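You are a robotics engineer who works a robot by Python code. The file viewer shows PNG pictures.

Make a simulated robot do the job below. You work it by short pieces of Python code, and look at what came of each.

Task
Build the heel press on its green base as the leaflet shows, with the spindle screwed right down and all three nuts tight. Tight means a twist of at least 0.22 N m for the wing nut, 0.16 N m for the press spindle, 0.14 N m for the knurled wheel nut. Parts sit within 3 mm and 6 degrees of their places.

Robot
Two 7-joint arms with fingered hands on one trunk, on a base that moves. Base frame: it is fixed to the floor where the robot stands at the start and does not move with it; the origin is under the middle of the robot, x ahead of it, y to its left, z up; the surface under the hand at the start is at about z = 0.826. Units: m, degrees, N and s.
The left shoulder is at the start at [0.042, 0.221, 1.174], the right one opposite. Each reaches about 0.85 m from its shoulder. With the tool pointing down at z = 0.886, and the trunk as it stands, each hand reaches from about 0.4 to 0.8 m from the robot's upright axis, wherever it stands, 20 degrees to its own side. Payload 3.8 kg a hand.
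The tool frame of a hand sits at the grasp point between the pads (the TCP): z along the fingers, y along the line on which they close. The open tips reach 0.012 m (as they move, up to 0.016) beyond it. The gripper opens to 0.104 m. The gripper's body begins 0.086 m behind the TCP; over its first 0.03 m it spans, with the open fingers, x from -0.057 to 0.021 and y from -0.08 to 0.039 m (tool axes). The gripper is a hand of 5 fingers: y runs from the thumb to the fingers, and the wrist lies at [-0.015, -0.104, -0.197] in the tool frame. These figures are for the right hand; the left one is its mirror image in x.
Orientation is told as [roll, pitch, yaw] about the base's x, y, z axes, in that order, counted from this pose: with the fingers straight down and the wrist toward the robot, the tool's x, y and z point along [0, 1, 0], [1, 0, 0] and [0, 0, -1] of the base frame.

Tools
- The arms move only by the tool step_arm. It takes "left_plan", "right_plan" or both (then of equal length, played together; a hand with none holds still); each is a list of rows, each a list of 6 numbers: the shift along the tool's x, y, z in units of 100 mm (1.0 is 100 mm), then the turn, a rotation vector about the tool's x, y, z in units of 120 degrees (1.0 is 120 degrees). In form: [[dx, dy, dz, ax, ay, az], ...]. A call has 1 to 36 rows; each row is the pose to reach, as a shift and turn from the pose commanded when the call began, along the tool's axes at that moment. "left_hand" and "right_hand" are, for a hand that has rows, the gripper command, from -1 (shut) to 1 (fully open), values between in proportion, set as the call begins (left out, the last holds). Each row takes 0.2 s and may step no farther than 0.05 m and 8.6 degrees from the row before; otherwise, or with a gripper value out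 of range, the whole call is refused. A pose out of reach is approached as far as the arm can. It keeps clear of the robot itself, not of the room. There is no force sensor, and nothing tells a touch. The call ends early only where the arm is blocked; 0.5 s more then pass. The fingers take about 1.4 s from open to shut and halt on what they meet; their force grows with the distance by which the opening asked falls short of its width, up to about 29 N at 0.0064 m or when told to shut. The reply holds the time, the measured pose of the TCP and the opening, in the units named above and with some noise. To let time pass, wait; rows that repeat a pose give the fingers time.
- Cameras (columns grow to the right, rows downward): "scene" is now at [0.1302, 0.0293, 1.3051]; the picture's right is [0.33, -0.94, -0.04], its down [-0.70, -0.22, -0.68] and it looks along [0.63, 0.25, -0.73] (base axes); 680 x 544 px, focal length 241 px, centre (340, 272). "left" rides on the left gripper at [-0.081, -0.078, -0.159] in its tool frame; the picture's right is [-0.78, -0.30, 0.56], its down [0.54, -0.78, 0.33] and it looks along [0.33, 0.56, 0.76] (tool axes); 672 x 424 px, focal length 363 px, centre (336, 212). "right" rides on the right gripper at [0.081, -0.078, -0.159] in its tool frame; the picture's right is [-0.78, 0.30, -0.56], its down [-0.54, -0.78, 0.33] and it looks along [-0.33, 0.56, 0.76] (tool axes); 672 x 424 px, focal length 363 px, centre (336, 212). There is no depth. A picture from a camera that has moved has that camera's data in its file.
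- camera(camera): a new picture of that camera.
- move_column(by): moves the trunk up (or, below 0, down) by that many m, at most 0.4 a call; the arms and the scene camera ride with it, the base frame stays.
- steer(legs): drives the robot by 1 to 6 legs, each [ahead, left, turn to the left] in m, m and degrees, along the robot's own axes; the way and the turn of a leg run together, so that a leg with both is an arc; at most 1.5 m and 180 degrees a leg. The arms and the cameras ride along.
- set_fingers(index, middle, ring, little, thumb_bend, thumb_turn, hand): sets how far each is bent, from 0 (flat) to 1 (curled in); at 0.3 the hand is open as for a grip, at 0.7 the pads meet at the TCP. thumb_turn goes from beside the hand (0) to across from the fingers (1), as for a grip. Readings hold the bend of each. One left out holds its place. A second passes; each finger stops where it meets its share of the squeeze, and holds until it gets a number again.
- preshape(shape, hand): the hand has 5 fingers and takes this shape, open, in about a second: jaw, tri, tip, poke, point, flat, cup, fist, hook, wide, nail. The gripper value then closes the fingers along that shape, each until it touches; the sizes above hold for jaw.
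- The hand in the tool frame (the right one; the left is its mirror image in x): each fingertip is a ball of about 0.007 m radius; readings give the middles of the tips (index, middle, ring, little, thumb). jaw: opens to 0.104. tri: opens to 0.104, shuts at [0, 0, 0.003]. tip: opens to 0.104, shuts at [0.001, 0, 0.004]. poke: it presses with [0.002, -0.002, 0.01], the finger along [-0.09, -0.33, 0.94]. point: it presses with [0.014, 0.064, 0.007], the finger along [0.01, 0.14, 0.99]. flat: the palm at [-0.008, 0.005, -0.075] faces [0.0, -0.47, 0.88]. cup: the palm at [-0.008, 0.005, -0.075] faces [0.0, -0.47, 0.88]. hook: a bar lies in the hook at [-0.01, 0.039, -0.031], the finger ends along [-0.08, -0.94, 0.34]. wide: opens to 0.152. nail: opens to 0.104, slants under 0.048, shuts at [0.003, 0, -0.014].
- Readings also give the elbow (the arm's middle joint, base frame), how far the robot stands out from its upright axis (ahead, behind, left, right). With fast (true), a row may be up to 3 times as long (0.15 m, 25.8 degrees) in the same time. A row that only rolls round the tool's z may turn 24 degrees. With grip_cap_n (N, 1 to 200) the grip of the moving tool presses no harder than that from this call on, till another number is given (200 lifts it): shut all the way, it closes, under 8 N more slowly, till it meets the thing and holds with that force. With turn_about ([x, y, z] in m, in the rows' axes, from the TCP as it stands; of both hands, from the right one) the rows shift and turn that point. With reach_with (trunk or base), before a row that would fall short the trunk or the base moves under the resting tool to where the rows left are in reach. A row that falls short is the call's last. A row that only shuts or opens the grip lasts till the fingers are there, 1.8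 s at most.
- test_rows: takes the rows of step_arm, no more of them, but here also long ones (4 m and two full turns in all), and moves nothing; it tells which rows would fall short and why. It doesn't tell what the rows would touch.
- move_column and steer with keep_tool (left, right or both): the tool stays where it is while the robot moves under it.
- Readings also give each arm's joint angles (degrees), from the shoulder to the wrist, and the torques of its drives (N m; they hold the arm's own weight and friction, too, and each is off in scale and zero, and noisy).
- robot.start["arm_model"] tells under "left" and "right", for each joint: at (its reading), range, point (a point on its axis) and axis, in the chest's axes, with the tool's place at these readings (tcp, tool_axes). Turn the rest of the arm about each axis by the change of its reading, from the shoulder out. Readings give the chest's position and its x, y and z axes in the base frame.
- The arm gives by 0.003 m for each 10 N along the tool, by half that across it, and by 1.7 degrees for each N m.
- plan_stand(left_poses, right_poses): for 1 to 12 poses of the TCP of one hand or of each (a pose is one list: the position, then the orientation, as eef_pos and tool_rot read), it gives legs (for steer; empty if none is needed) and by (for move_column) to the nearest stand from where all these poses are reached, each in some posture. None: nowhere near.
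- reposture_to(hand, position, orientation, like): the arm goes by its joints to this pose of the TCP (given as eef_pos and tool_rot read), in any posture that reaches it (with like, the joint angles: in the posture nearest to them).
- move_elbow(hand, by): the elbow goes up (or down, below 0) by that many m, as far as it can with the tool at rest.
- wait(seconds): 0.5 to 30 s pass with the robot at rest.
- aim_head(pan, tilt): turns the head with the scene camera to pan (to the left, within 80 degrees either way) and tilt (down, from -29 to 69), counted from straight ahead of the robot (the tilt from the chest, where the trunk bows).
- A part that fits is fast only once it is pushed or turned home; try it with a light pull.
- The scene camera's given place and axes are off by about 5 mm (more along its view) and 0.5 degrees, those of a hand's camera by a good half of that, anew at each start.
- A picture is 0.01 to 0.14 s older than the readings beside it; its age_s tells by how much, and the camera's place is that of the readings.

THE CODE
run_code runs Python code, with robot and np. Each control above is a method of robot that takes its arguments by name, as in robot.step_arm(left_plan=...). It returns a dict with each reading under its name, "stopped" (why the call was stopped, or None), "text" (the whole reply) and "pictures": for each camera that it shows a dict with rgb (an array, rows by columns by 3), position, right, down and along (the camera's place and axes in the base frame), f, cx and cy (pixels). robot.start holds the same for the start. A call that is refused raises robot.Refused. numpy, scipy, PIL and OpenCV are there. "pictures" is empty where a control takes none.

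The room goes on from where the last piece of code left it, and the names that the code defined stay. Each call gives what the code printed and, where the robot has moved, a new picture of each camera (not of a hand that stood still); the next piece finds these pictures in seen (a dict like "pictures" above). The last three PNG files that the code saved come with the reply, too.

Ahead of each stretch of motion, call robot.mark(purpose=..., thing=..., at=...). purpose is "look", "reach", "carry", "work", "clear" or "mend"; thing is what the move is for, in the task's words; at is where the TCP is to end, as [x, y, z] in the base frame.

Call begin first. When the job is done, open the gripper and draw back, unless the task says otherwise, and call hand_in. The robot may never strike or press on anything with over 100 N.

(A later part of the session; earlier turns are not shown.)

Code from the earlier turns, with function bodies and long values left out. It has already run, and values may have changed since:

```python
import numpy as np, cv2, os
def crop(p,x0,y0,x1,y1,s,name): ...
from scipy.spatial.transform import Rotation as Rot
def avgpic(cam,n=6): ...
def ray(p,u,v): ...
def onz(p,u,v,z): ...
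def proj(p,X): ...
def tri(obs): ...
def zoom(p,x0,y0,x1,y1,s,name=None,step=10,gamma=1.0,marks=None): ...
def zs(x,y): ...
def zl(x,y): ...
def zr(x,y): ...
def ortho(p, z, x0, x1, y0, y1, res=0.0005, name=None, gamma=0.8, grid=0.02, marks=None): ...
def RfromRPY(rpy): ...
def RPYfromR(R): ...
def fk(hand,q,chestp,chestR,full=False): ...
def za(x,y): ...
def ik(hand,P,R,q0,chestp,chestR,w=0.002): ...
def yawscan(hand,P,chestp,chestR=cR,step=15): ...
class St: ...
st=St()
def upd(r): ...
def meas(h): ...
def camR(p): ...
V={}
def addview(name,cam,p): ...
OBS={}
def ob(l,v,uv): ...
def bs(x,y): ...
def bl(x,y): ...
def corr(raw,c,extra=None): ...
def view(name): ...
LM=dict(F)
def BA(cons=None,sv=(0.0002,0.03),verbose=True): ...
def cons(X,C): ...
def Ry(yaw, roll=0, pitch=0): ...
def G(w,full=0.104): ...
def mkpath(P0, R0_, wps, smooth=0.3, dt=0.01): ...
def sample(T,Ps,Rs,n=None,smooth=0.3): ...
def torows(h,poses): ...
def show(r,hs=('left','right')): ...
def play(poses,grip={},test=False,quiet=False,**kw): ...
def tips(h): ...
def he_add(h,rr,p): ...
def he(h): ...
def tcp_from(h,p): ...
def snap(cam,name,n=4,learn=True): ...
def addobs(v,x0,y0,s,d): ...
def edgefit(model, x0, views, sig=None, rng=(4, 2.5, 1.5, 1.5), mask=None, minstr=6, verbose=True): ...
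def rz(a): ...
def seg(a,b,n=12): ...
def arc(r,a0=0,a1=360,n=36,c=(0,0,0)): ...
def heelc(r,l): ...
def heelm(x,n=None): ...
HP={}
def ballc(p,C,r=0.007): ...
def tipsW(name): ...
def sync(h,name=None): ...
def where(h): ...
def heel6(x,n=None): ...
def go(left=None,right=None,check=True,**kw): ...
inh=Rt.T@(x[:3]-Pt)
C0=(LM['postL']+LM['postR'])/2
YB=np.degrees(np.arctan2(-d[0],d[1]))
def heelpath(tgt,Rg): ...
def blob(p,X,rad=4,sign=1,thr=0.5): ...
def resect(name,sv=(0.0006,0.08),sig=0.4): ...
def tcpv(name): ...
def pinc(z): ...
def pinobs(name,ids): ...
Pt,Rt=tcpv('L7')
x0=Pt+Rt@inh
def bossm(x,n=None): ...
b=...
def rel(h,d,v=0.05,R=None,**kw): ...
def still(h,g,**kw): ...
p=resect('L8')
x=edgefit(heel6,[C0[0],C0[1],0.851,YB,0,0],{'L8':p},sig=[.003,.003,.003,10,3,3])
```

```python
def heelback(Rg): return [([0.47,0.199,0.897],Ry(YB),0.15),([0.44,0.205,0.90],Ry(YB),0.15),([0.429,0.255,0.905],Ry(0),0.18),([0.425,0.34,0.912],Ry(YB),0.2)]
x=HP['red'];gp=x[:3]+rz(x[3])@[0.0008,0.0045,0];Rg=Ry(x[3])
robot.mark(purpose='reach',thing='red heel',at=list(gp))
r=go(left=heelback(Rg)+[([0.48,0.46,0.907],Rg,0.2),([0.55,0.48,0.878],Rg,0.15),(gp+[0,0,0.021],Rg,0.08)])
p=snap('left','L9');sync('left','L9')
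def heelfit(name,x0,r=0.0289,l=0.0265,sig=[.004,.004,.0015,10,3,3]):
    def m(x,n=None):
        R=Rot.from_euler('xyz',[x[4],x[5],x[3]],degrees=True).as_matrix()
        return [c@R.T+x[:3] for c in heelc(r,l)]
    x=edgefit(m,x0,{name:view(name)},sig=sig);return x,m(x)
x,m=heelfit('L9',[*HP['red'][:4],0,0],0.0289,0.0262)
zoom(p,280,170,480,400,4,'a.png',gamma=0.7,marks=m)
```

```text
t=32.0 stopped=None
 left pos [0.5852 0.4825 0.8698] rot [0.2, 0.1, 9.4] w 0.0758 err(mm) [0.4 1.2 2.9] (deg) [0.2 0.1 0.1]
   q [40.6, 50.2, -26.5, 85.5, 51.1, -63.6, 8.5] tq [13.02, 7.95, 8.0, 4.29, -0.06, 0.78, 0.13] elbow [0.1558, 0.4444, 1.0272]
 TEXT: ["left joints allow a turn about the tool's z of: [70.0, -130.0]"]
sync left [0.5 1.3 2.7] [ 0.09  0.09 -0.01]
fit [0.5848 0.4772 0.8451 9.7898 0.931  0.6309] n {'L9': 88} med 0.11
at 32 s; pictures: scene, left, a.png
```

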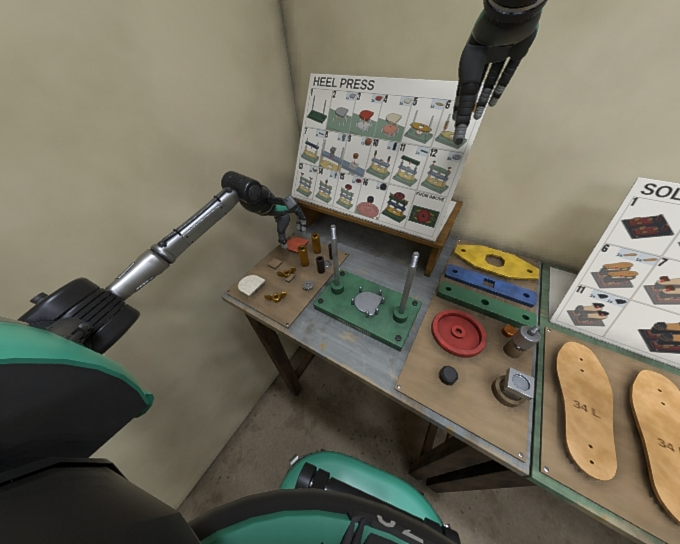

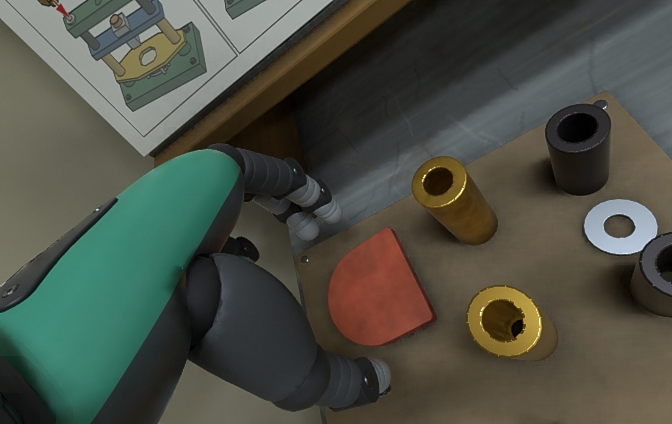

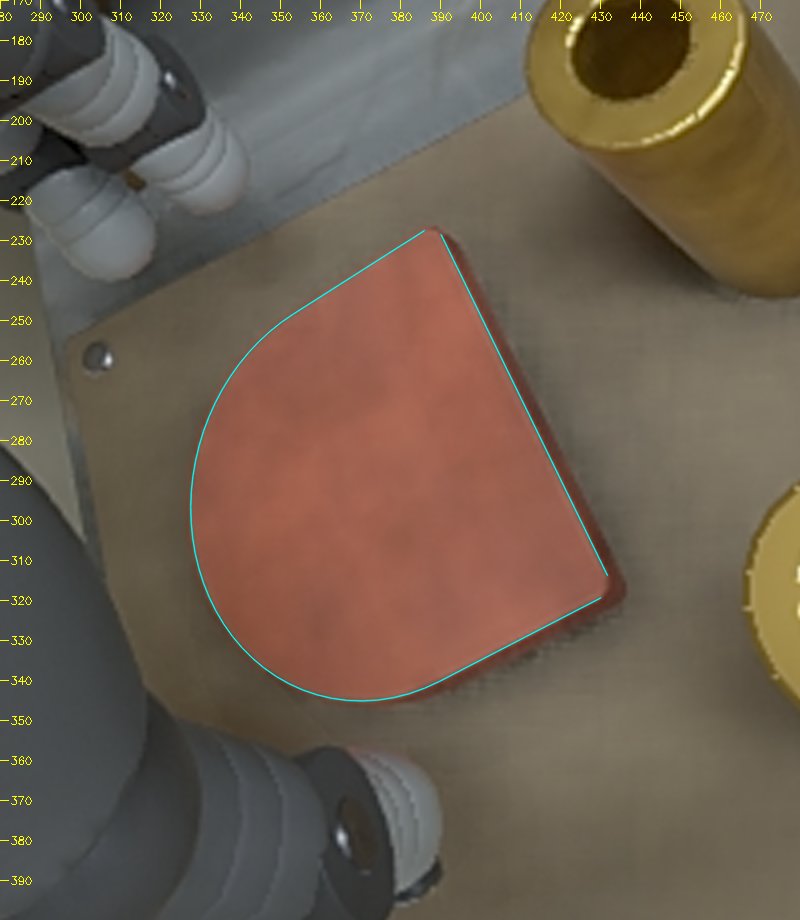

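```python
gp=x[:3]+rz(x[3])@[0.0008,0.0045,0];gp[2]=x[2]-0.0012
r=go(left=[(gp,Ry(x[3]),0.05)],quiet=True);where('left')
r=still('left',-1,grip_cap_n=10,quiet=True);tips('left')
p=snap('left','L10');x,m=heelfit('L10',x,0.0289,0.0262)
Pt,Rt=tcpv('L10');inh=Rt.T@(x[:3]-Pt);dy=x[3]-RPYfromR(Rt)[2];print(inh,dy)
Rg=Ry(YB-dy);tgt=np.array([C0[0],C0[1],0.8645+0.012])-Rg@inh;print(tgt)
P0=st.cmd['left'][0]
robot.mark(purpose='carry',thing='red heel',at=[tgt[0],tgt[1],0.862])
r=rel('left',[0,0,0.022],0.05,quiet=True);tips('left')
if st.r['left_width']>0.045:
    r=go(left=[([0.545,0.481,0.882],None,0.12),([0.48,0.46,0.908],Rg,0.18)]+heelpath(tgt,Rg)[1:]);tips('left')
    p=snap('left','L11');pinobs('L11',[3,4,5]);p=resect('L11')
    Pt,Rt=tcpv('L11');x,m=heelfit('L11',[*(Pt+Rt@inh),YB,0,0],0.0289,0.0262,[.003,.003,.001,10,3,3])
    print('offset',np.round(rz(YB).T@(x[:3]-C0)*1000,1),x[3]-YB,Pt)
    zoom(p,280,170,480,400,4,'a.png',gamma=0.7,marks=m+[LM['pin%d'%i] for i in range(1,7)])
```

```text
left at [0.585  0.4828 0.8438] [ 0.12 -0.03  9.88] err [ 0.1  1.  -0.1] [ 0.13 -0.01  0.09]
left tri w 0.0559 bend [0.5, 0.51, 0.95, 0.96, 0.47, 1.0] tips [[-0.0089, 0.0316, 0.0047], [0.0089, 0.0321, 0.0037], [0.0254, -0.0072, -0.0554], [0.037, -0.009, -0.0614], [-0.0003, -0.0384, 0.0025]]
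fit [ 0.5817  0.4774  0.8455 10.0004  0.5499 -0.6971] n {'L10': 88} med 0.13
[-0.00470625 -0.00420192 -0.0017376 ] 0.1291612706059304
[0.5152697  0.19760116 0.8747624 ]
left tri w 0.0509 bend [0.5, 0.52, 1.0, 1.0, 0.51, 1.0] tips [[-0.0089, 0.0316, 0.0047], [0.0084, 0.0305, 0.0036], [0.0249, -0.006, -0.0637], [0.0371, -0.005, -0.0692], [-0.0003, -0.0347, 0.0023]]
t=40.2 stopped=None
 left pos [0.5147 0.1965 0.8741] rot [-0.1, 0.1, 3.3] w 0.0511 err(mm) [-0.6 -1.1 -0.7] (deg) [-0.1  0.1 -0. ]
   q [33.0, 38.4, -41.0, 124.3, 24.7, -84.5, 41.3] tq [10.34, 2.6, 6.32, 4.93, -0.5, 0.56, 0.14] elbow [0.1627, 0.396, 0.9622]
 TEXT: ["left joints allow a turn about the tool's z of: [220.0, -40.0]"]
left tri w 0.0511 bend [0.5, 0.53, 1.0, 1.0, 0.49, 1.0] tips [[-0.0089, 0.0316, 0.0047], [0.0084, 0.0305, 0.0036], [0.0251, -0.004, -0.0661], [0.0372, -0.0056, -0.0708], [-0.0014, -0.0362, 0.003]]
resect L11 [0.24 0.58 0.05] [-0.03  0.01  0.  ] {'pin3': [-0.1, 0.0], 'pin4': [0.2, -0.2], 'pin5': [-0.0, 0.5]}
fit [ 0.5122  0.1913  0.876   4.2672  1.4455 -0.1394] n {'L11': 84} med 0.13
offset [   0.7   -1.4 -159. ] 0.8003316241438543 [0.51488797 0.19650226 0.87434953]
at 40 s; pictures: scene, left, a.png
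```

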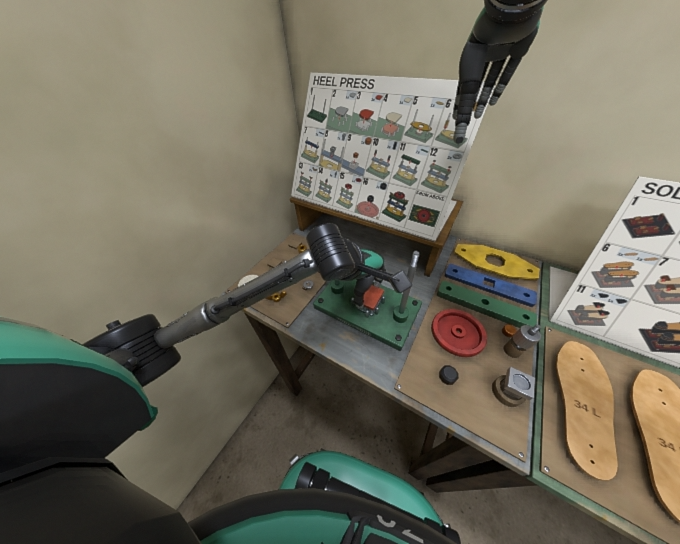

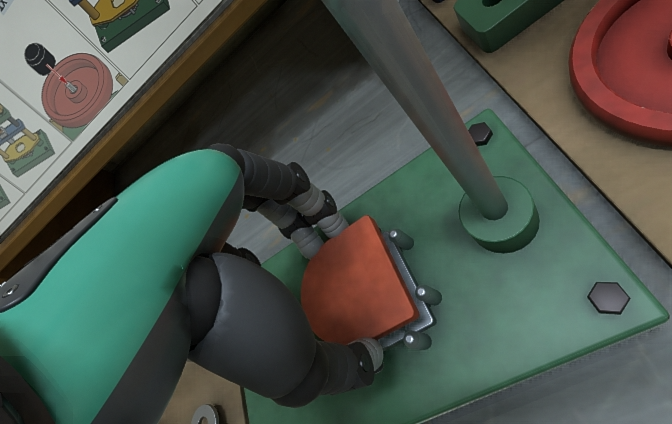

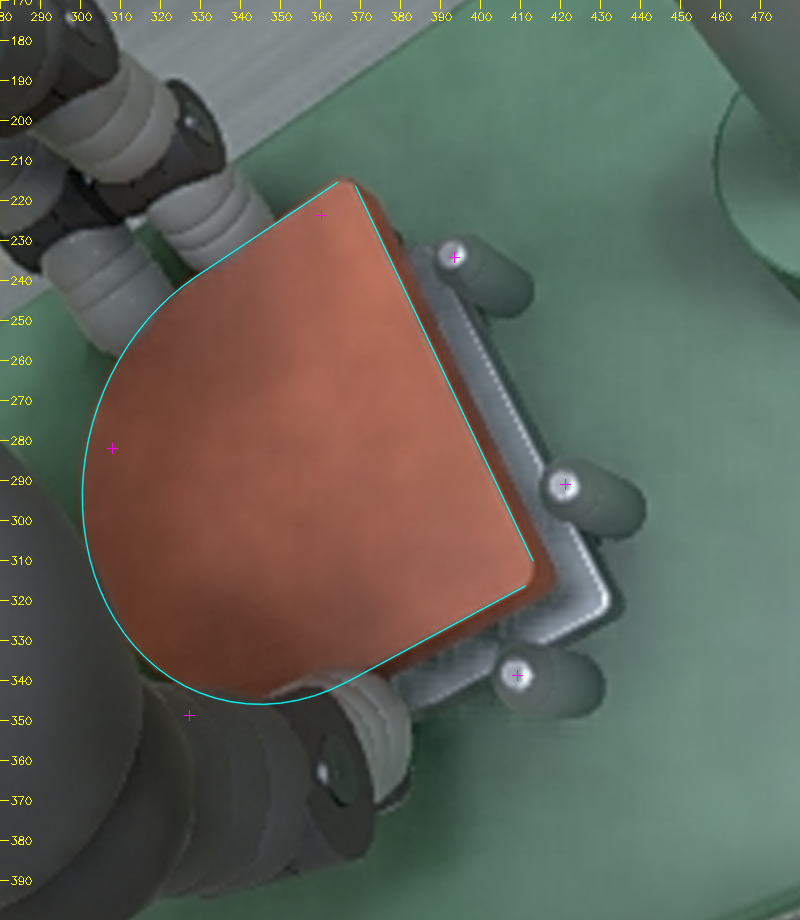

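```python
def placeheel(x,dz,nm):
    off=x[:3]-C0;off[2]=0;P0,R0c=st.cmd['left'];Rn=rz(-(x[3]-YB))@R0c
    r=go(left=[(P0-off+[0,0,-0.002],Rn,0.01),(P0-off+[0,0,-dz],Rn,0.03)],quiet=True);where('left');tips('left')
    robot.mark(purpose='clear',thing=nm,at=list(st.cmd['left'][0]+[0,0,0.03]))
    still('left',G(0.074),quiet=True);rel('left',[0,0,0.03],0.1,quiet=True)
placeheel(x,0.0145,'red heel')
p=snap('left','L12');pinobs('L12',[3,4,5]);p=resect('L12')
x,m=heelfit('L12',[C0[0],C0[1],0.857,YB,0,0],0.0289,0.0262,[.003,.003,.003,10,3,3])
zoom(p,280,170,480,400,4,'a.png',gamma=0.7,marks=m)
```

```text
left at [0.5152 0.1992 0.8602] [-0.01 -0.02  2.79] err [ 0.8  0.3 -0. ] [-0.01 -0.02  0.26]
left tri w 0.0505 bend [0.5, 0.52, 1.0, 1.0, 0.51, 1.0] tips [[-0.0089, 0.0316, 0.0047], [0.0084, 0.0305, 0.0036], [0.0251, -0.004, -0.0661], [0.0372, -0.0056, -0.0708], [0.0, -0.0347, 0.0031]]
resect L12 [0.45 0.25 0.01] [-0.02  0.03  0.01] {'pin3': [-0.2, 0.1], 'pin4': [0.1, -0.3], 'pin5': [0.2, 0.3]}
fit [0.5105 0.1906 0.8626 4.3116 2.4131 2.537 ] n {'L12': 88} med 0.11
at 44 s; pictures: scene, left, a.png
```

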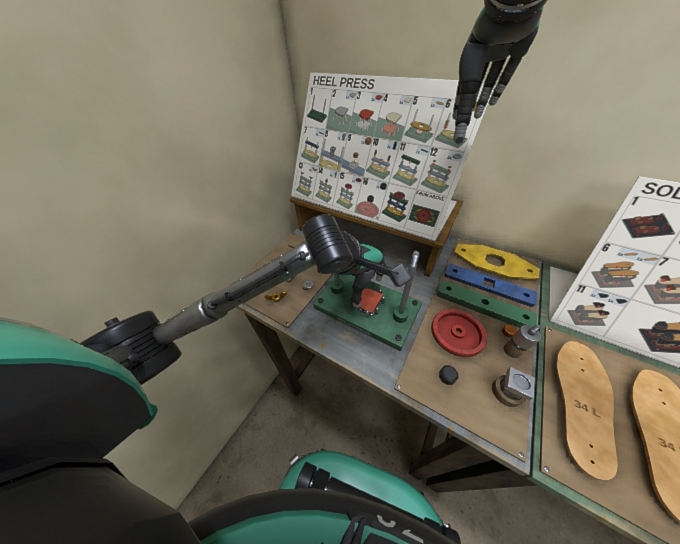

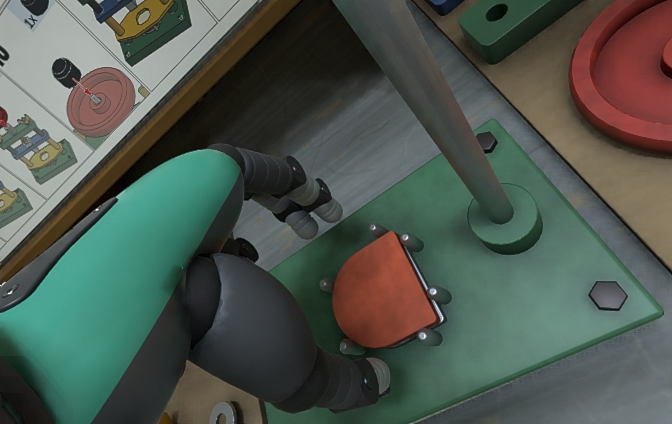

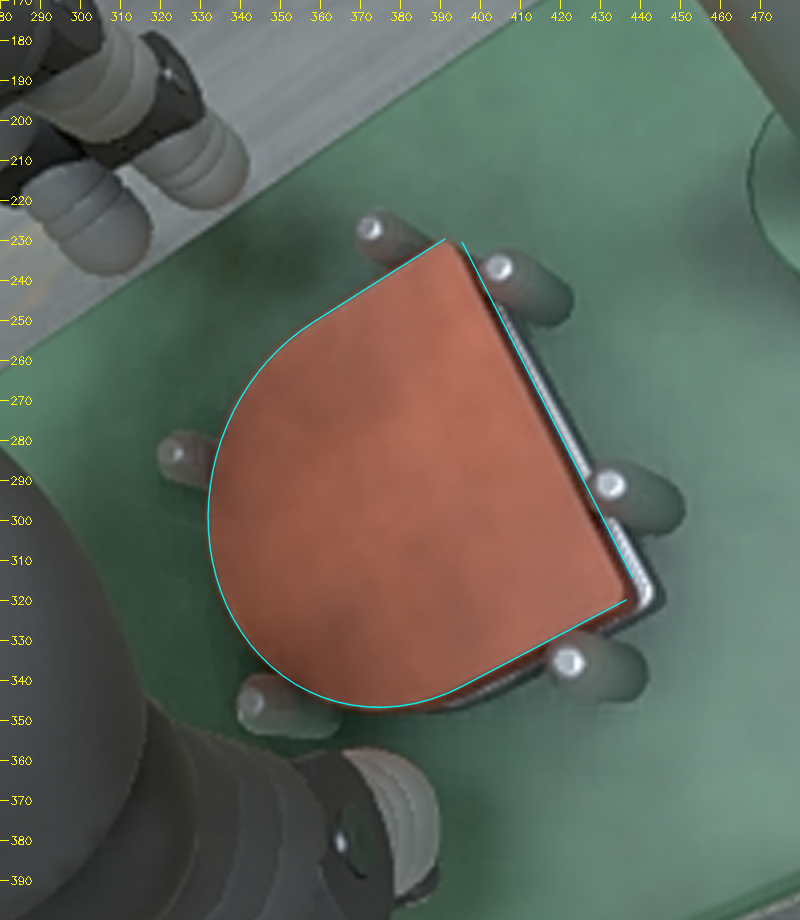

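```python
def m_(x,n=None):
    R=Rot.from_euler('xyz',[x[4],x[5],x[3]],degrees=True).as_matrix()
    return [c@R.T+x[:3] for c in heelc(0.0289,0.0262)]
x=edgefit(m_,[C0[0]+0.001,C0[1]+0.002,0.857,4.3,0,0],{'L12':p},sig=[.003,.003,.003,10,3,3],rng=(1.5,1,1))
print('offset',np.round(rz(YB).T@(x[:3]-C0)*1000,1))
zoom(p,310,210,470,370,6,'a.png',gamma=0.7,marks=m_(x))
```

```text
fit [0.5114 0.1927 0.8596 3.4846 0.7167 0.6899] n {'L12': 88} med 0.10
offset [ 1.000e-01 -0.000e+00 -1.754e+02]
at 44 s; pictures: a.png
```

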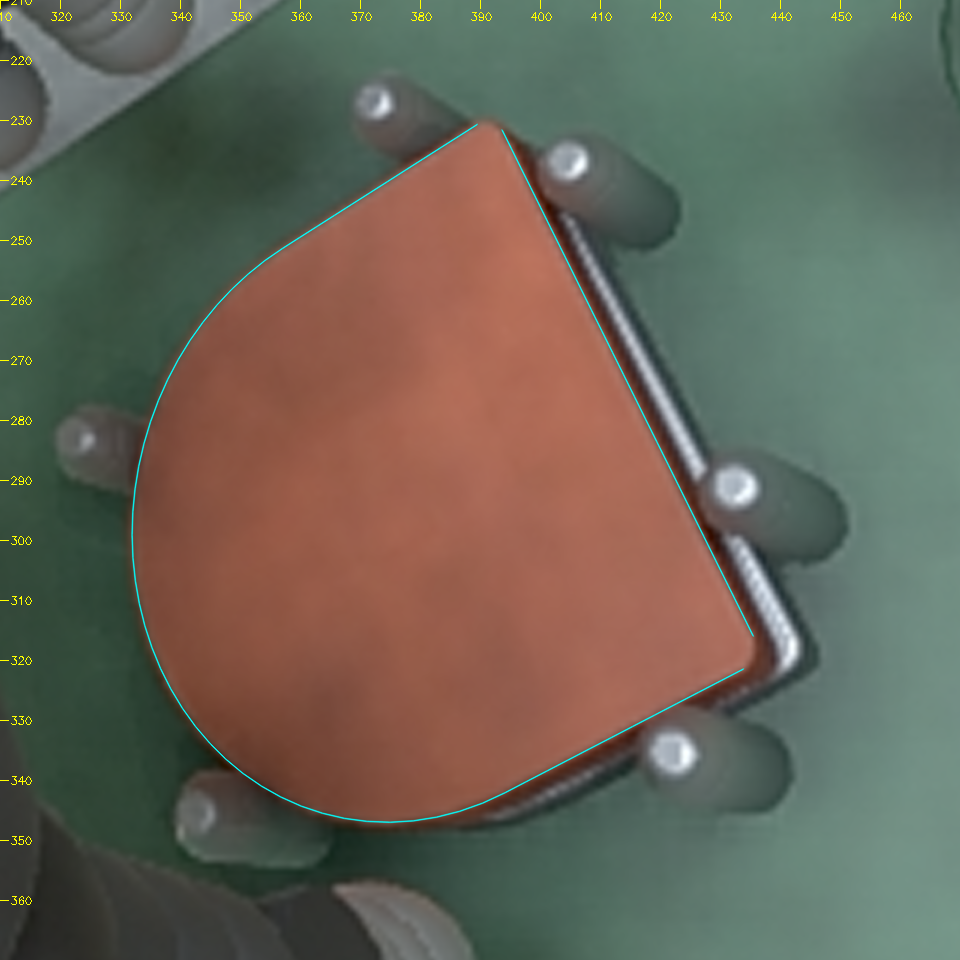

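```python
x=HP['white'];gp=x[:3]+rz(x[3])@[0.0015,0.0045,0];Rg=Ry(x[3])
robot.mark(purpose='reach',thing='white heel',at=list(gp))
r=go(left=heelback(Rg)[:3]+[([0.423,0.33,0.908],Rg,0.2),([0.407,0.465,0.89],Rg,0.18),(gp+[0,0,0.021],Rg,0.08)])
p=snap('left','L13');sync('left','L13')
x,m=heelfit('L13',[*HP['white'][:4],0,0],0.029,0.0272)
zoom(p,280,170,480,400,4,'a.png',gamma=0.7,marks=m)
s=snap('scene','S2',8)
for k in ['boltFL','boltNL','boltFR','boltNR']: ob(k,'S2',blob(s,LM[k],4,-1,0.2))
s=resect('S2',sv=(0.001,0.1))
x2=edgefit(m_,[C0[0]+0.001,C0[1]+0.001,0.858,3.5,0,0],{'L12':view('L12'),'S2':s},sig=[.003,.003,.003,10,3,3],rng=(1.5,1,1))
zoom(s,335,275,405,325,14,'b.png',gamma=0.7,marks=m_(x2))
```

```text
t=47.4 stopped=None
 left pos [0.4067 0.4792 0.8642] rot [-0.1, 0.1, 3.1] w 0.0740 err(mm) [ 0.7 -1.2 -0.2] (deg) [-0.1  0.1 -0.2]
   q [-28.4, 65.4, 27.6, 116.8, 66.4, -53.6, 2.5] tq [6.46, 9.52, 8.17, 2.19, 0.06, 0.75, 0.03] elbow [-0.0276, 0.4569, 1.0661]
 TEXT: ["left joints allow a turn about the tool's z of: [180.0, -150.0]"]
sync left [ 0.5 -0.3 -0.3] [-0.12 -0.01 -0.17]
fit [ 0.4053  0.4772  0.8425  3.0902 -0.4954 -0.3465] n {'L13': 88} med 0.12
resect S2 [-0.11  0.02 -0.04] [ 0.01 -0.    0.03] {'boltFL': [0.1, -0.3], 'boltNL': [-0.0, -0.0], 'boltFR': [0.0, 0.1], 'boltNR': [-0.1, 0.1]}
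fit [0.5114 0.1926 0.8599 3.4508 0.6099 0.6666] n {'L12': 88, 'S2': 88} med 0.13
at 47 s; pictures: scene, left, a.png, b.png
```

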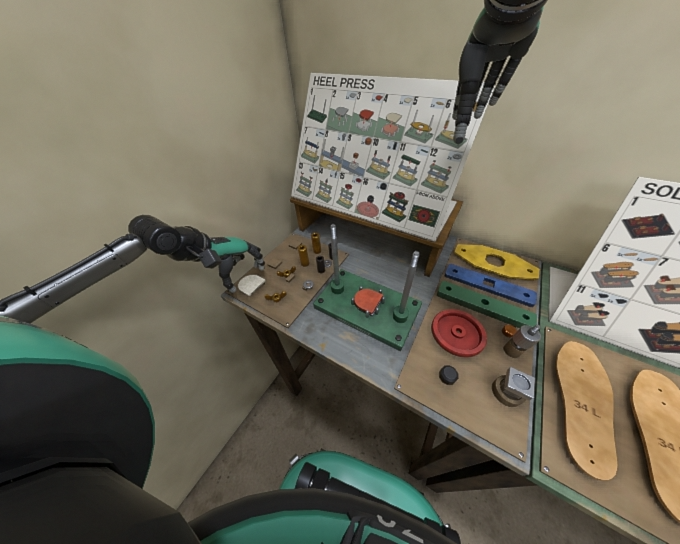

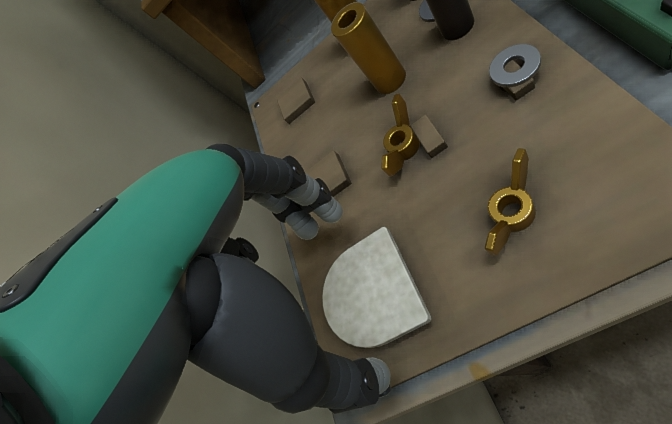

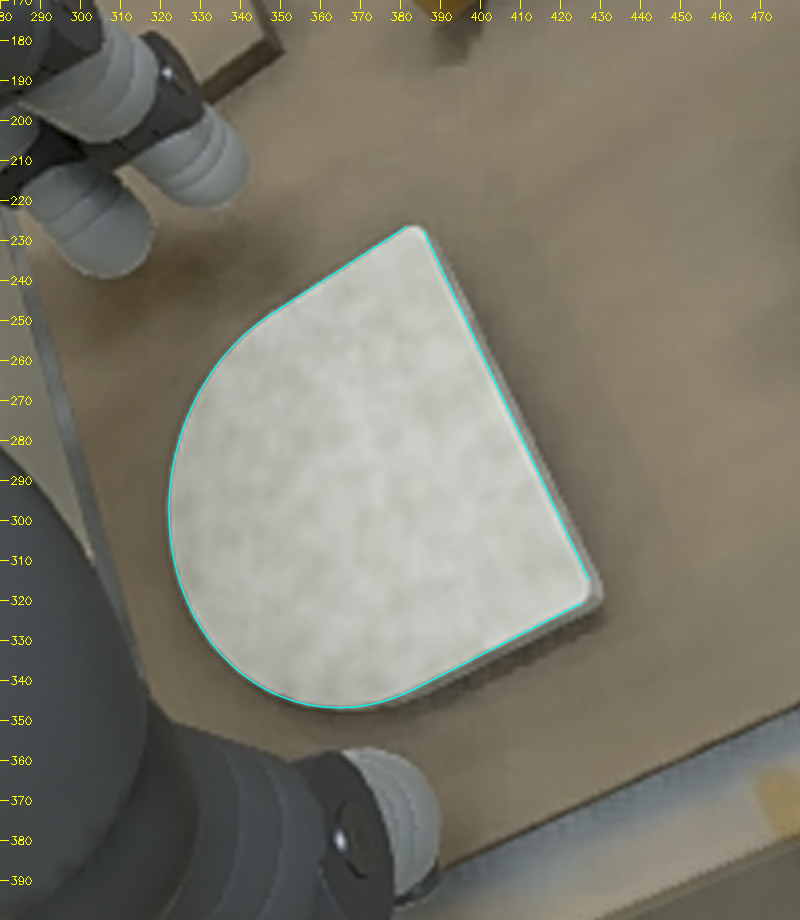

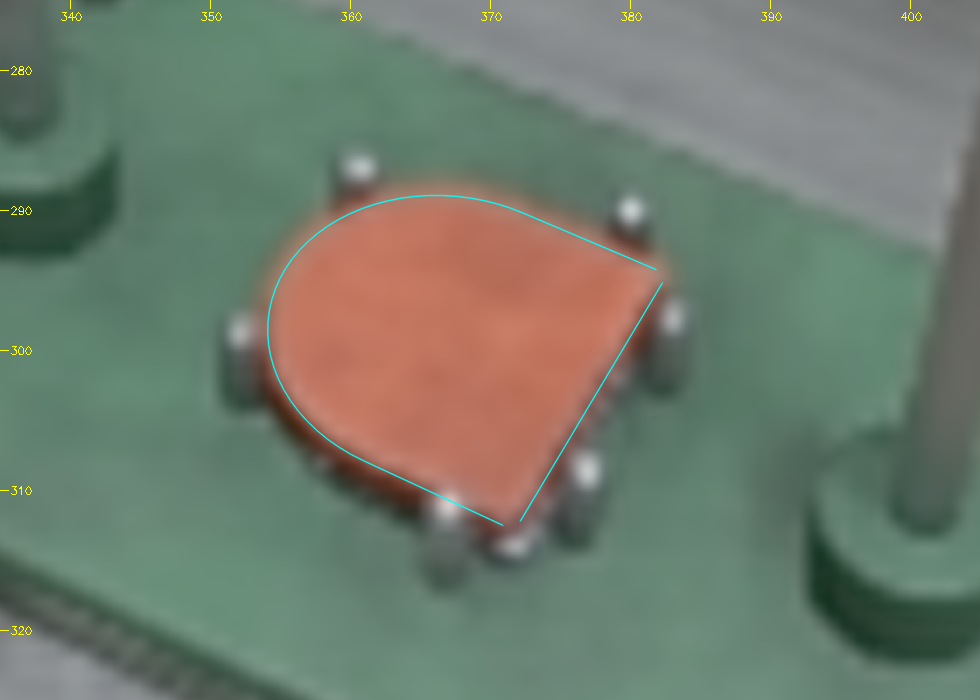

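```python
gp=x[:3]+rz(x[3])@[0.001,0.0045,0];gp[2]=x[2]-0.0008
r=go(left=[(gp,Ry(x[3]),0.05)],quiet=True);where('left')
r=still('left',-1,grip_cap_n=10,quiet=True);tips('left')
p=snap('left','L14');x,m=heelfit('L14',x,0.029,0.0272)
Pt,Rt=tcpv('L14');inh=Rt.T@(x[:3]-Pt);dy=x[3]-RPYfromR(Rt)[2];print(inh,dy)
Rg=Ry(YB-dy);tgt=np.array([C0[0],C0[1],0.8645+0.010])-Rg@inh;print(tgt)
robot.mark(purpose='carry',thing='white heel',at=[tgt[0],tgt[1],0.865])
r=rel('left',[0,0,0.022],0.05,quiet=True);tips('left')
if st.r['left_width']>0.045:
    r=go(left=[([0.41,0.45,0.89],Rg,0.15)]+heelpath(tgt,Rg)[1:]);tips('left')
    p=snap('left','L15');pinobs('L15',[3,4,5]);p=resect('L15')
    Pt,Rt=tcpv('L15');x,m=heelfit('L15',[*(Pt+Rt@inh),YB,0,0],0.029,0.0272,[.003,.003,.001,10,3,3])
    print('offset',np.round(rz(YB).T@(x[:3]-C0)*1000,1),x[3]-YB,Pt)
    zoom(p,280,170,480,400,4,'a.png',gamma=0.7,marks=m+[LM['pin%d'%i] for i in range(1,7)])
```

```text
left at [0.4038 0.4826 0.8413] [-0.02 -0.03  3.16] err [-2.3  0.8 -0.4] [-0.02 -0.03  0.07]
left tri w 0.0528 bend [0.49, 0.51, 0.96, 0.96, 0.48, 1.0] tips [[-0.0086, 0.0339, 0.0047], [0.0086, 0.031, 0.0039], [0.0239, -0.007, -0.0558], [0.037, -0.0074, -0.0621], [0.0004, -0.0359, 0.0037]]
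fit [ 0.4005  0.4744  0.8495  3.0222 -5.0443  2.5315] n {'L14': 67} med 0.16
[-0.00807917 -0.00382878 -0.00804612] -0.15092305125275107
[0.51466027 0.20096292 0.86645388]
left tri w 0.0508 bend [0.5, 0.52, 1.0, 1.0, 0.5, 1.0] tips [[-0.0086, 0.0339, 0.0047], [0.0086, 0.031, 0.0039], [0.0251, -0.0062, -0.0649], [0.0363, -0.0064, -0.0701], [0.0013, -0.035, 0.003]]
t=55.0 stopped=None
 left pos [0.5156 0.2004 0.8655] rot [0.1, 0.0, 3.8] w 0.0505 err(mm) [ 0.9 -0.6 -1. ] (deg) [0.1 0.  0.2]
   q [-58.6, 140.9, 41.9, 123.2, 42.4, -47.2, 96.4] tq [13.71, 0.73, 6.29, -1.69, -0.61, -0.16, 0.04] elbow [0.2545, 0.4203, 1.2577]
 TEXT: ["left joints allow a turn about the tool's z of: [30.0, -30.0]"]
left tri w 0.0505 bend [0.5, 0.52, 1.0, 1.0, 0.51, 1.0] tips [[-0.0086, 0.0339, 0.0047], [0.0089, 0.0313, 0.0031], [0.0254, -0.0051, -0.0657], [0.0366, -0.0057, -0.071], [0.0002, -0.0356, 0.0027]]
resect L15 [ 1.51  0.72 -0.02] [-0.03  0.03 -0.  ] {'pin3': [-0.1, 0.0], 'pin4': [0.2, -0.2], 'pin5': [0.0, 0.5]}
fit [0.5133 0.1941 0.8674 2.6329 0.8315 0.0582] n {'L15': 88} med 0.13
offset [   2.     1.3 -167.6] -0.8339781356167828 [0.51470165 0.19960046 0.86552683]
at 55 s; pictures: scene, left, a.png
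```

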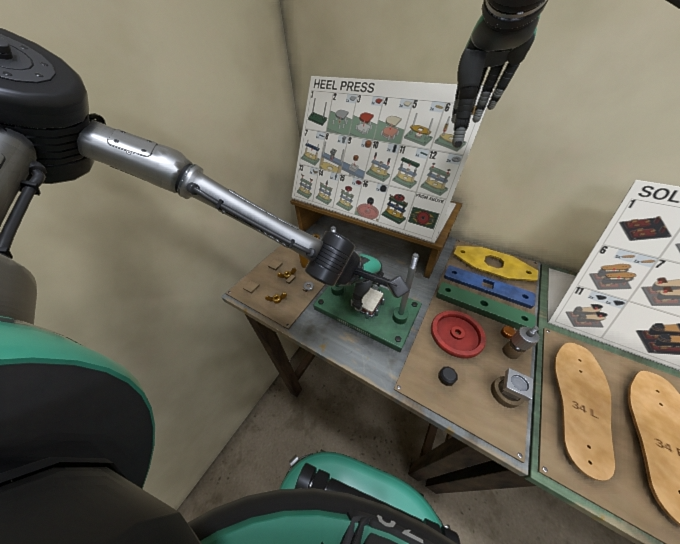

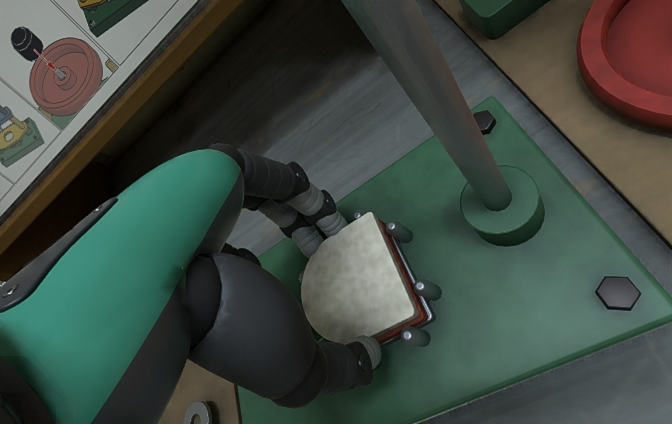

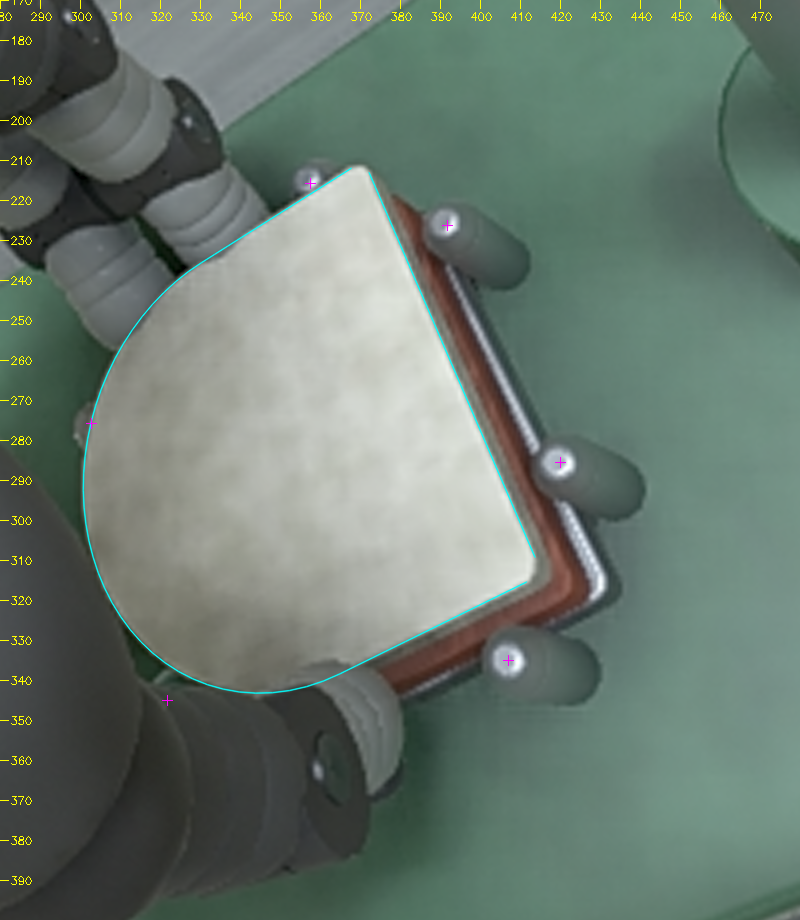

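```python
off=x[:3]-C0;off[2]=0;P0,R0c=st.cmd['left'];Rn=rz(-(x[3]-YB))@R0c
r=go(left=[(P0-off,Rn,0.01),(P0-off+[0,0,-0.0035],Rn,0.015)],quiet=True);where('left');tips('left')
robot.mark(purpose='clear',thing='white heel',at=list(st.cmd['left'][0]+[0,0,0.03]))
still('left',G(0.074),quiet=True);rel('left',[0,0,0.028],0.1)
p=snap('left','L16');pinobs('L16',[3,4,5]);p=resect('L16')
x,m=heelfit('L16',[C0[0],C0[1],0.862,YB,0,0],0.029,0.0272,[.003,.003,.003,10,3,3])
print('offset',np.round(rz(YB).T@(x[:3]-C0)*1000,1))
zoom(p,300,200,470,370,6,'a.png',gamma=0.7,marks=m)
```

```text
left at [0.5135 0.2007 0.8627] [0.18 0.05 4.35] err [ 0.8  1.1 -0.3] [ 0.18  0.06 -0.1 ]
left tri w 0.0502 bend [0.5, 0.52, 1.0, 1.0, 0.52, 1.0] tips [[-0.0086, 0.0339, 0.0047], [0.0085, 0.0301, 0.0042], [0.0254, -0.0051, -0.0657], [0.0366, -0.0057, -0.071], [-0.0004, -0.0342, 0.0035]]
t=59.2 stopped=None
 left pos [0.5135 0.1997 0.89  ] rot [0.1, 0.0, 4.2] w 0.0733 err(mm) [ 0.7  0.1 -1. ] (deg) [ 0.1  0.  -0.3]
   q [-54.6, 139.9, 42.3, 125.4, 46.8, -48.0, 94.4] tq [12.4, 1.97, 7.17, -2.05, -0.39, -0.07, 0.07] elbow [0.2464, 0.4265, 1.2743]
 TEXT: ["left joints allow a turn about the tool's z of: [30.0, -30.0]"]
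resect L16 [ 0.25 -1.19  0.33] [ 0.03  0.01 -0.  ] {'pin3': [-0.2, -0.1], 'pin4': [0.1, -0.3], 'pin5': [0.2, 0.4]}
fit [ 0.5114  0.1935  0.8647  2.9334 -0.4451 -0.2128] n {'L16': 88} med 0.11
offset [ 1.000e-01  8.000e-01 -1.703e+02]
at 59 s; pictures: scene, left, a.png
```

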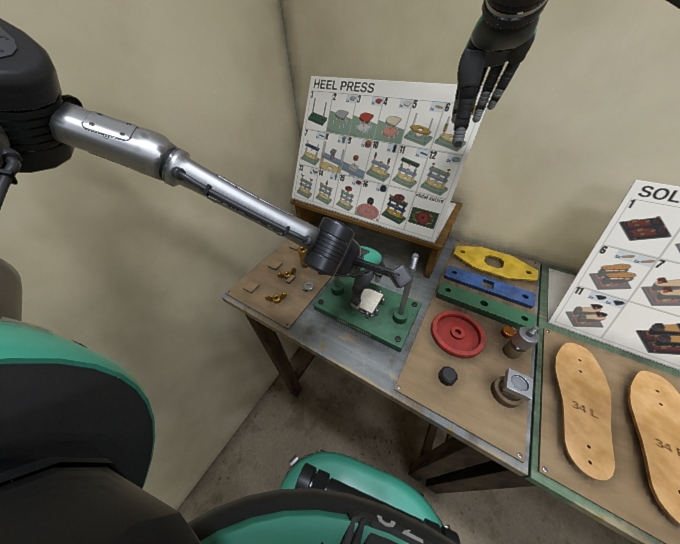

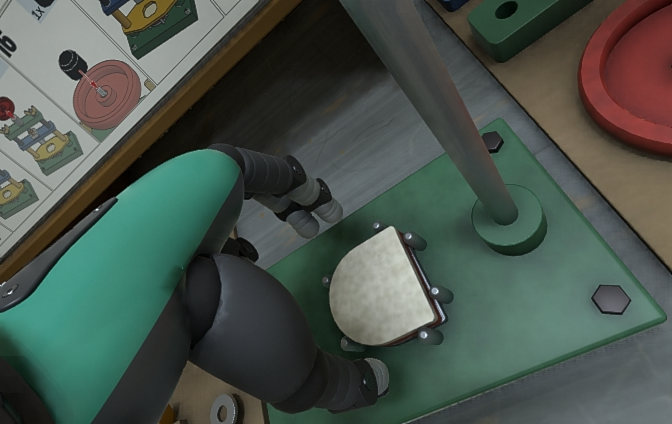

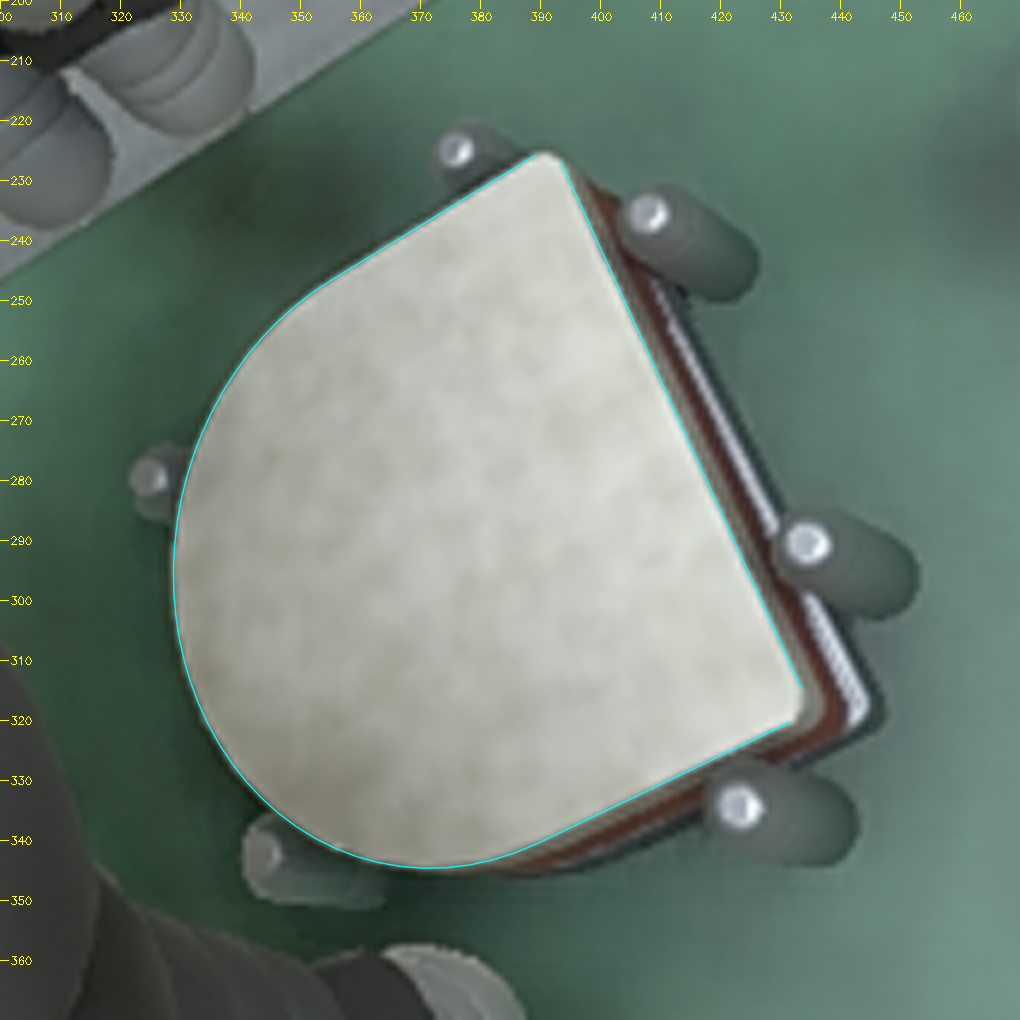

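```python
for k in ['yelL','yelR','blueL','blueR','grL','grR','scrR3','scrR4','ram','copper','spinTop','spinCol','wheel','knurl']: print(k,np.round(LM[k],4))
yc=(LM['yelL']+LM['yelR'])/2;d=LM['yelL']-LM['yelR'];yy=np.degrees(np.arctan2(-d[0],d[1]));print(yc,yy)
sync('right')
wl=heelback(None)+[([0.47,0.45,0.94],Ry(YB),0.2)]
go(left=wl,test=True)
wr=[([0.70,0.02,1.11],Ry(8),0.25),([0.775,-0.023,0.96],Ry(yy),0.25),([0.795,-0.023,0.90],Ry(yy),0.12)]
go(right=wr,test=True)
go(right=wr+[(yc,None,0.1)],test=True)
w2=[(w[0],w[1],0.24) for w in wr]+[(yc,None,0.24),([0.76,-0.02,0.98],None,0.24),([0.56,0.12,1.08],None,0.24),([C0[0],C0[1],1.05],Ry(YB),0.24),([C0[0],C0[1],0.87],None,0.24)]
go(right=w2,test=True)
```

```text
yelL [0.8107 0.0575 0.8454]
yelR [ 0.8184 -0.1022  0.8454]
blueL [0.7209 0.0537 0.8443]
blueR [ 0.7304 -0.1059  0.8443]
grL [0.6473 0.0493 0.8515]
grR [ 0.6568 -0.1103  0.8517]
scrR3 [0.8716 0.0813 0.8304]
scrR4 [ 0.8843 -0.1166  0.8305]
ram [ 0.4812 -0.1076  0.8899]
copper [ 0.6115 -0.0889  0.847 ]
spinTop [ 0.5737 -0.1041  0.9247]
spinCol [ 0.5732 -0.1043  0.9034]
wheel [ 0.5539 -0.0034  0.844 ]
knurl [ 0.4571 -0.0137  0.8418]
[ 0.8145677  -0.0223238   0.84539131] 2.7426666479845827
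sync right [-2.6 -0.5  1.2] [-0.12  0.09 -0.04]
every row is in reach
left fingertips at the last pose, as now bent (base frame): [[0.514, 0.444, 0.935], [0.513, 0.461, 0.935], [0.461, 0.474, 0.995], [0.459, 0.485, 1.001], [0.424, 0.447, 0.936]]
every row is in reach
right fingertips at the last pose, as now bent (base frame): [[0.855, -0.013, 0.896], [0.857, -0.03, 0.895], [0.858, -0.047, 0.899], [0.857, -0.062, 0.918], [0.739, -0.025, 0.897]]
every row is in reach
right fingertips at the last pose, as now bent (base frame): [[0.875, -0.013, 0.842], [0.877, -0.029, 0.841], [0.878, -0.046, 0.845], [0.876, -0.062, 0.864], [0.758, -0.024, 0.843]]
right hand would fall short: row 21, 22, 23, 24, 25 (row 21: the arm would meet the other arm; short by 0.02 m and 0.0 degrees; the last pose is in reach with the trunk moved by 0.15 m; with reach_with the robot looks for a place from which the rows are in reach)
right fingertips at the last pose, as now bent (base frame): [[0.571, 0.202, 0.867], [0.573, 0.185, 0.866], [0.574, 0.168, 0.87], [0.573, 0.153, 0.889], [0.455, 0.189, 0.868]]
at 59 s; pictures: scene
```

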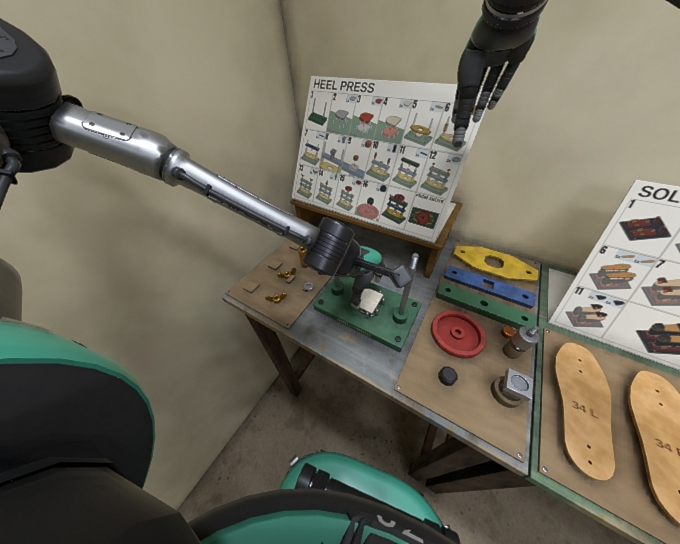

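```python
robot.mark(purpose='reach',thing='yellow plate',at=list(yc))
upd(robot.preshape(shape='tri',hand='right'))
r=go(left=wl,right=wr,gr=1.0);tips('right')
p=snap('right','R1')
zoom(p,0,0,672,424,2.1,'a.png',gamma=0.7,step=20,marks=[LM[k] for k in ['yelL','yelR','blueL','blueR','grL','scrR3','scrR4']]+[ballc(p,c) for c in tipsW('R1')[[0,1,4]]])
```

```text
t=62.9 stopped=None
 left pos [0.4686 0.4505 0.9397] rot [0.2, 0.0, 3.5] w 0.0733 err(mm) [-1.4  0.5 -0.3] (deg) [0.2 0.  0. ]
   q [-6.6, 102.4, -0.2, 115.3, 80.8, -37.6, 23.3] tq [8.51, 10.5, 8.43, -0.96, -0.15, 0.75, 0.07] elbow [0.0479, 0.4887, 1.2309]
 right pos [ 0.7974 -0.0221  0.8998] rot [-0.2, -0.2, 2.7] w 0.1018 err(mm) [ 2.4  0.9 -0.2] (deg) [-0.2 -0.2 -0. ]
   q [81.3, 32.4, -79.6, 71.8, -133.5, 65.8, -122.3] tq [26.34, 1.21, 10.93, 2.25, -0.63, -0.33, 0.21] elbow [0.4724, -0.2875, 1.1139]
 TEXT: ["left joints allow a turn about the tool's z of: [180.0, -160.0]", "right joints allow a turn about the tool's z of: [60.0, -30.0]"]
right tri w 0.1018 bend [0.31, 0.3, 0.95, 0.96, 0.3, 0.97] tips [[0.0084, 0.0568, 0.0027], [-0.0089, 0.0588, 0.0046], [-0.0252, -0.0072, -0.0547], [-0.0362, -0.0079, -0.0622], [-0.0001, -0.06, 0.0015]]
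at 63 s; pictures: scene, right, left, a.png
```

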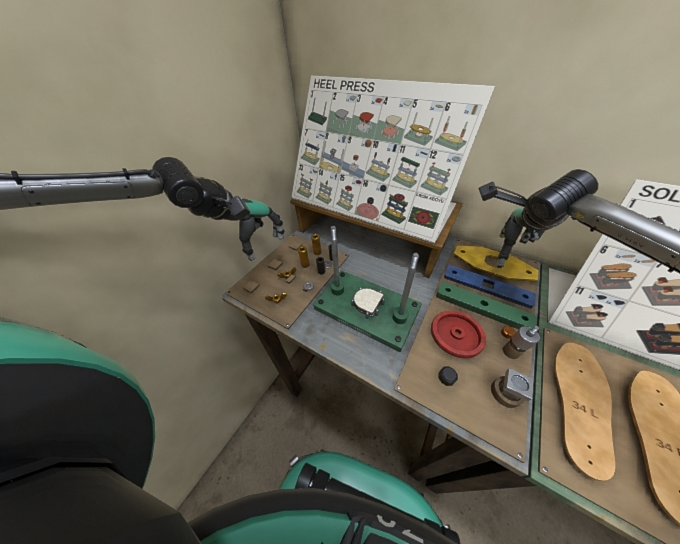

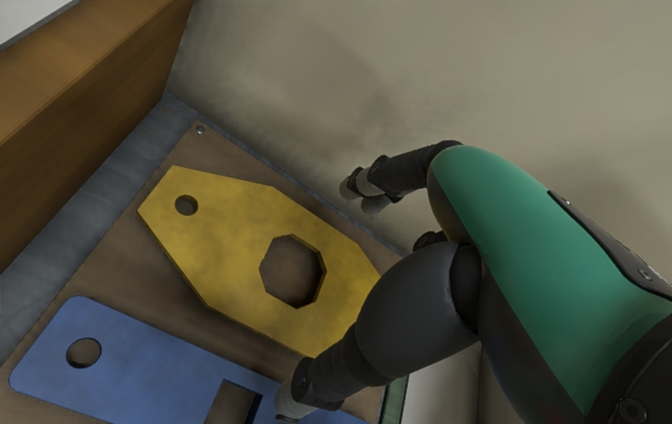

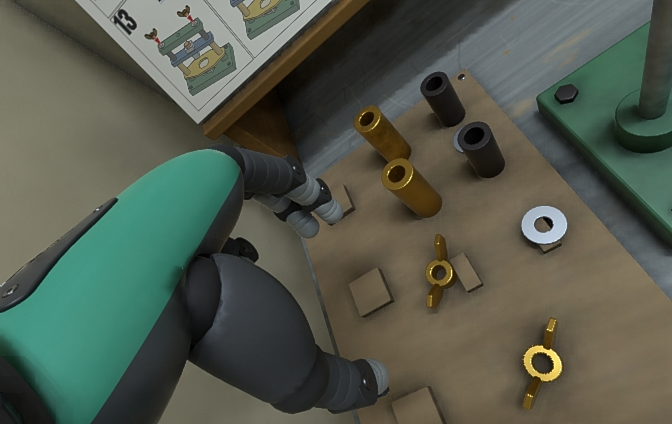

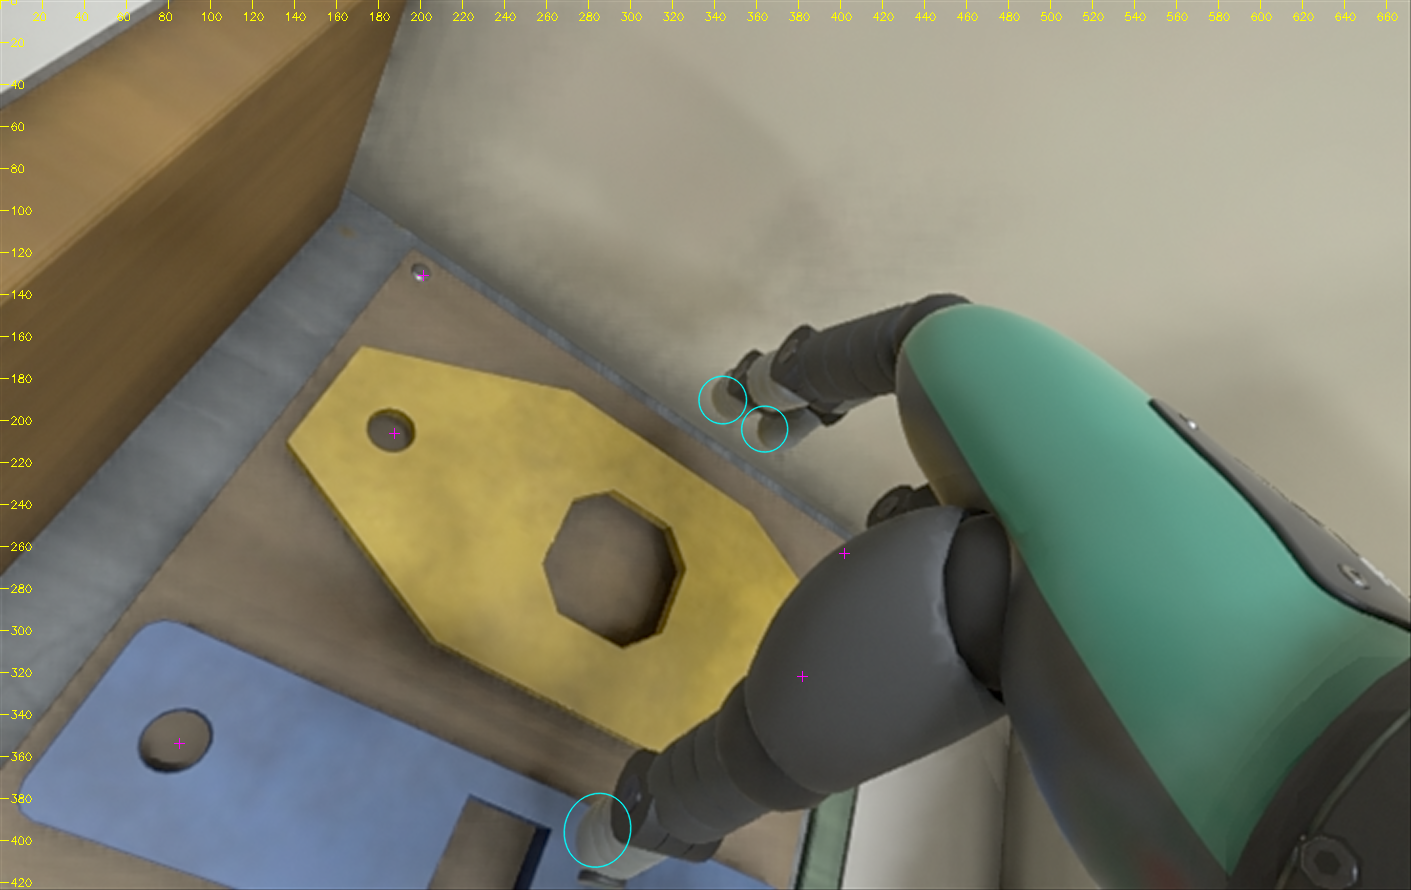

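```python
Lm=dict(V['Al']['raw']);Lm['rgb']=Lm['rgb'][:,::-1].copy()
a=zoom(Lm,262,130,672,424,3.3,'a.png',gamma=0.55,step=20)
b=zoom(V['Ar']['raw'],262,130,672,424,3.3,'b.png',gamma=0.55,step=20)
```

```text
at 63 s; pictures: a.png, b.png
```

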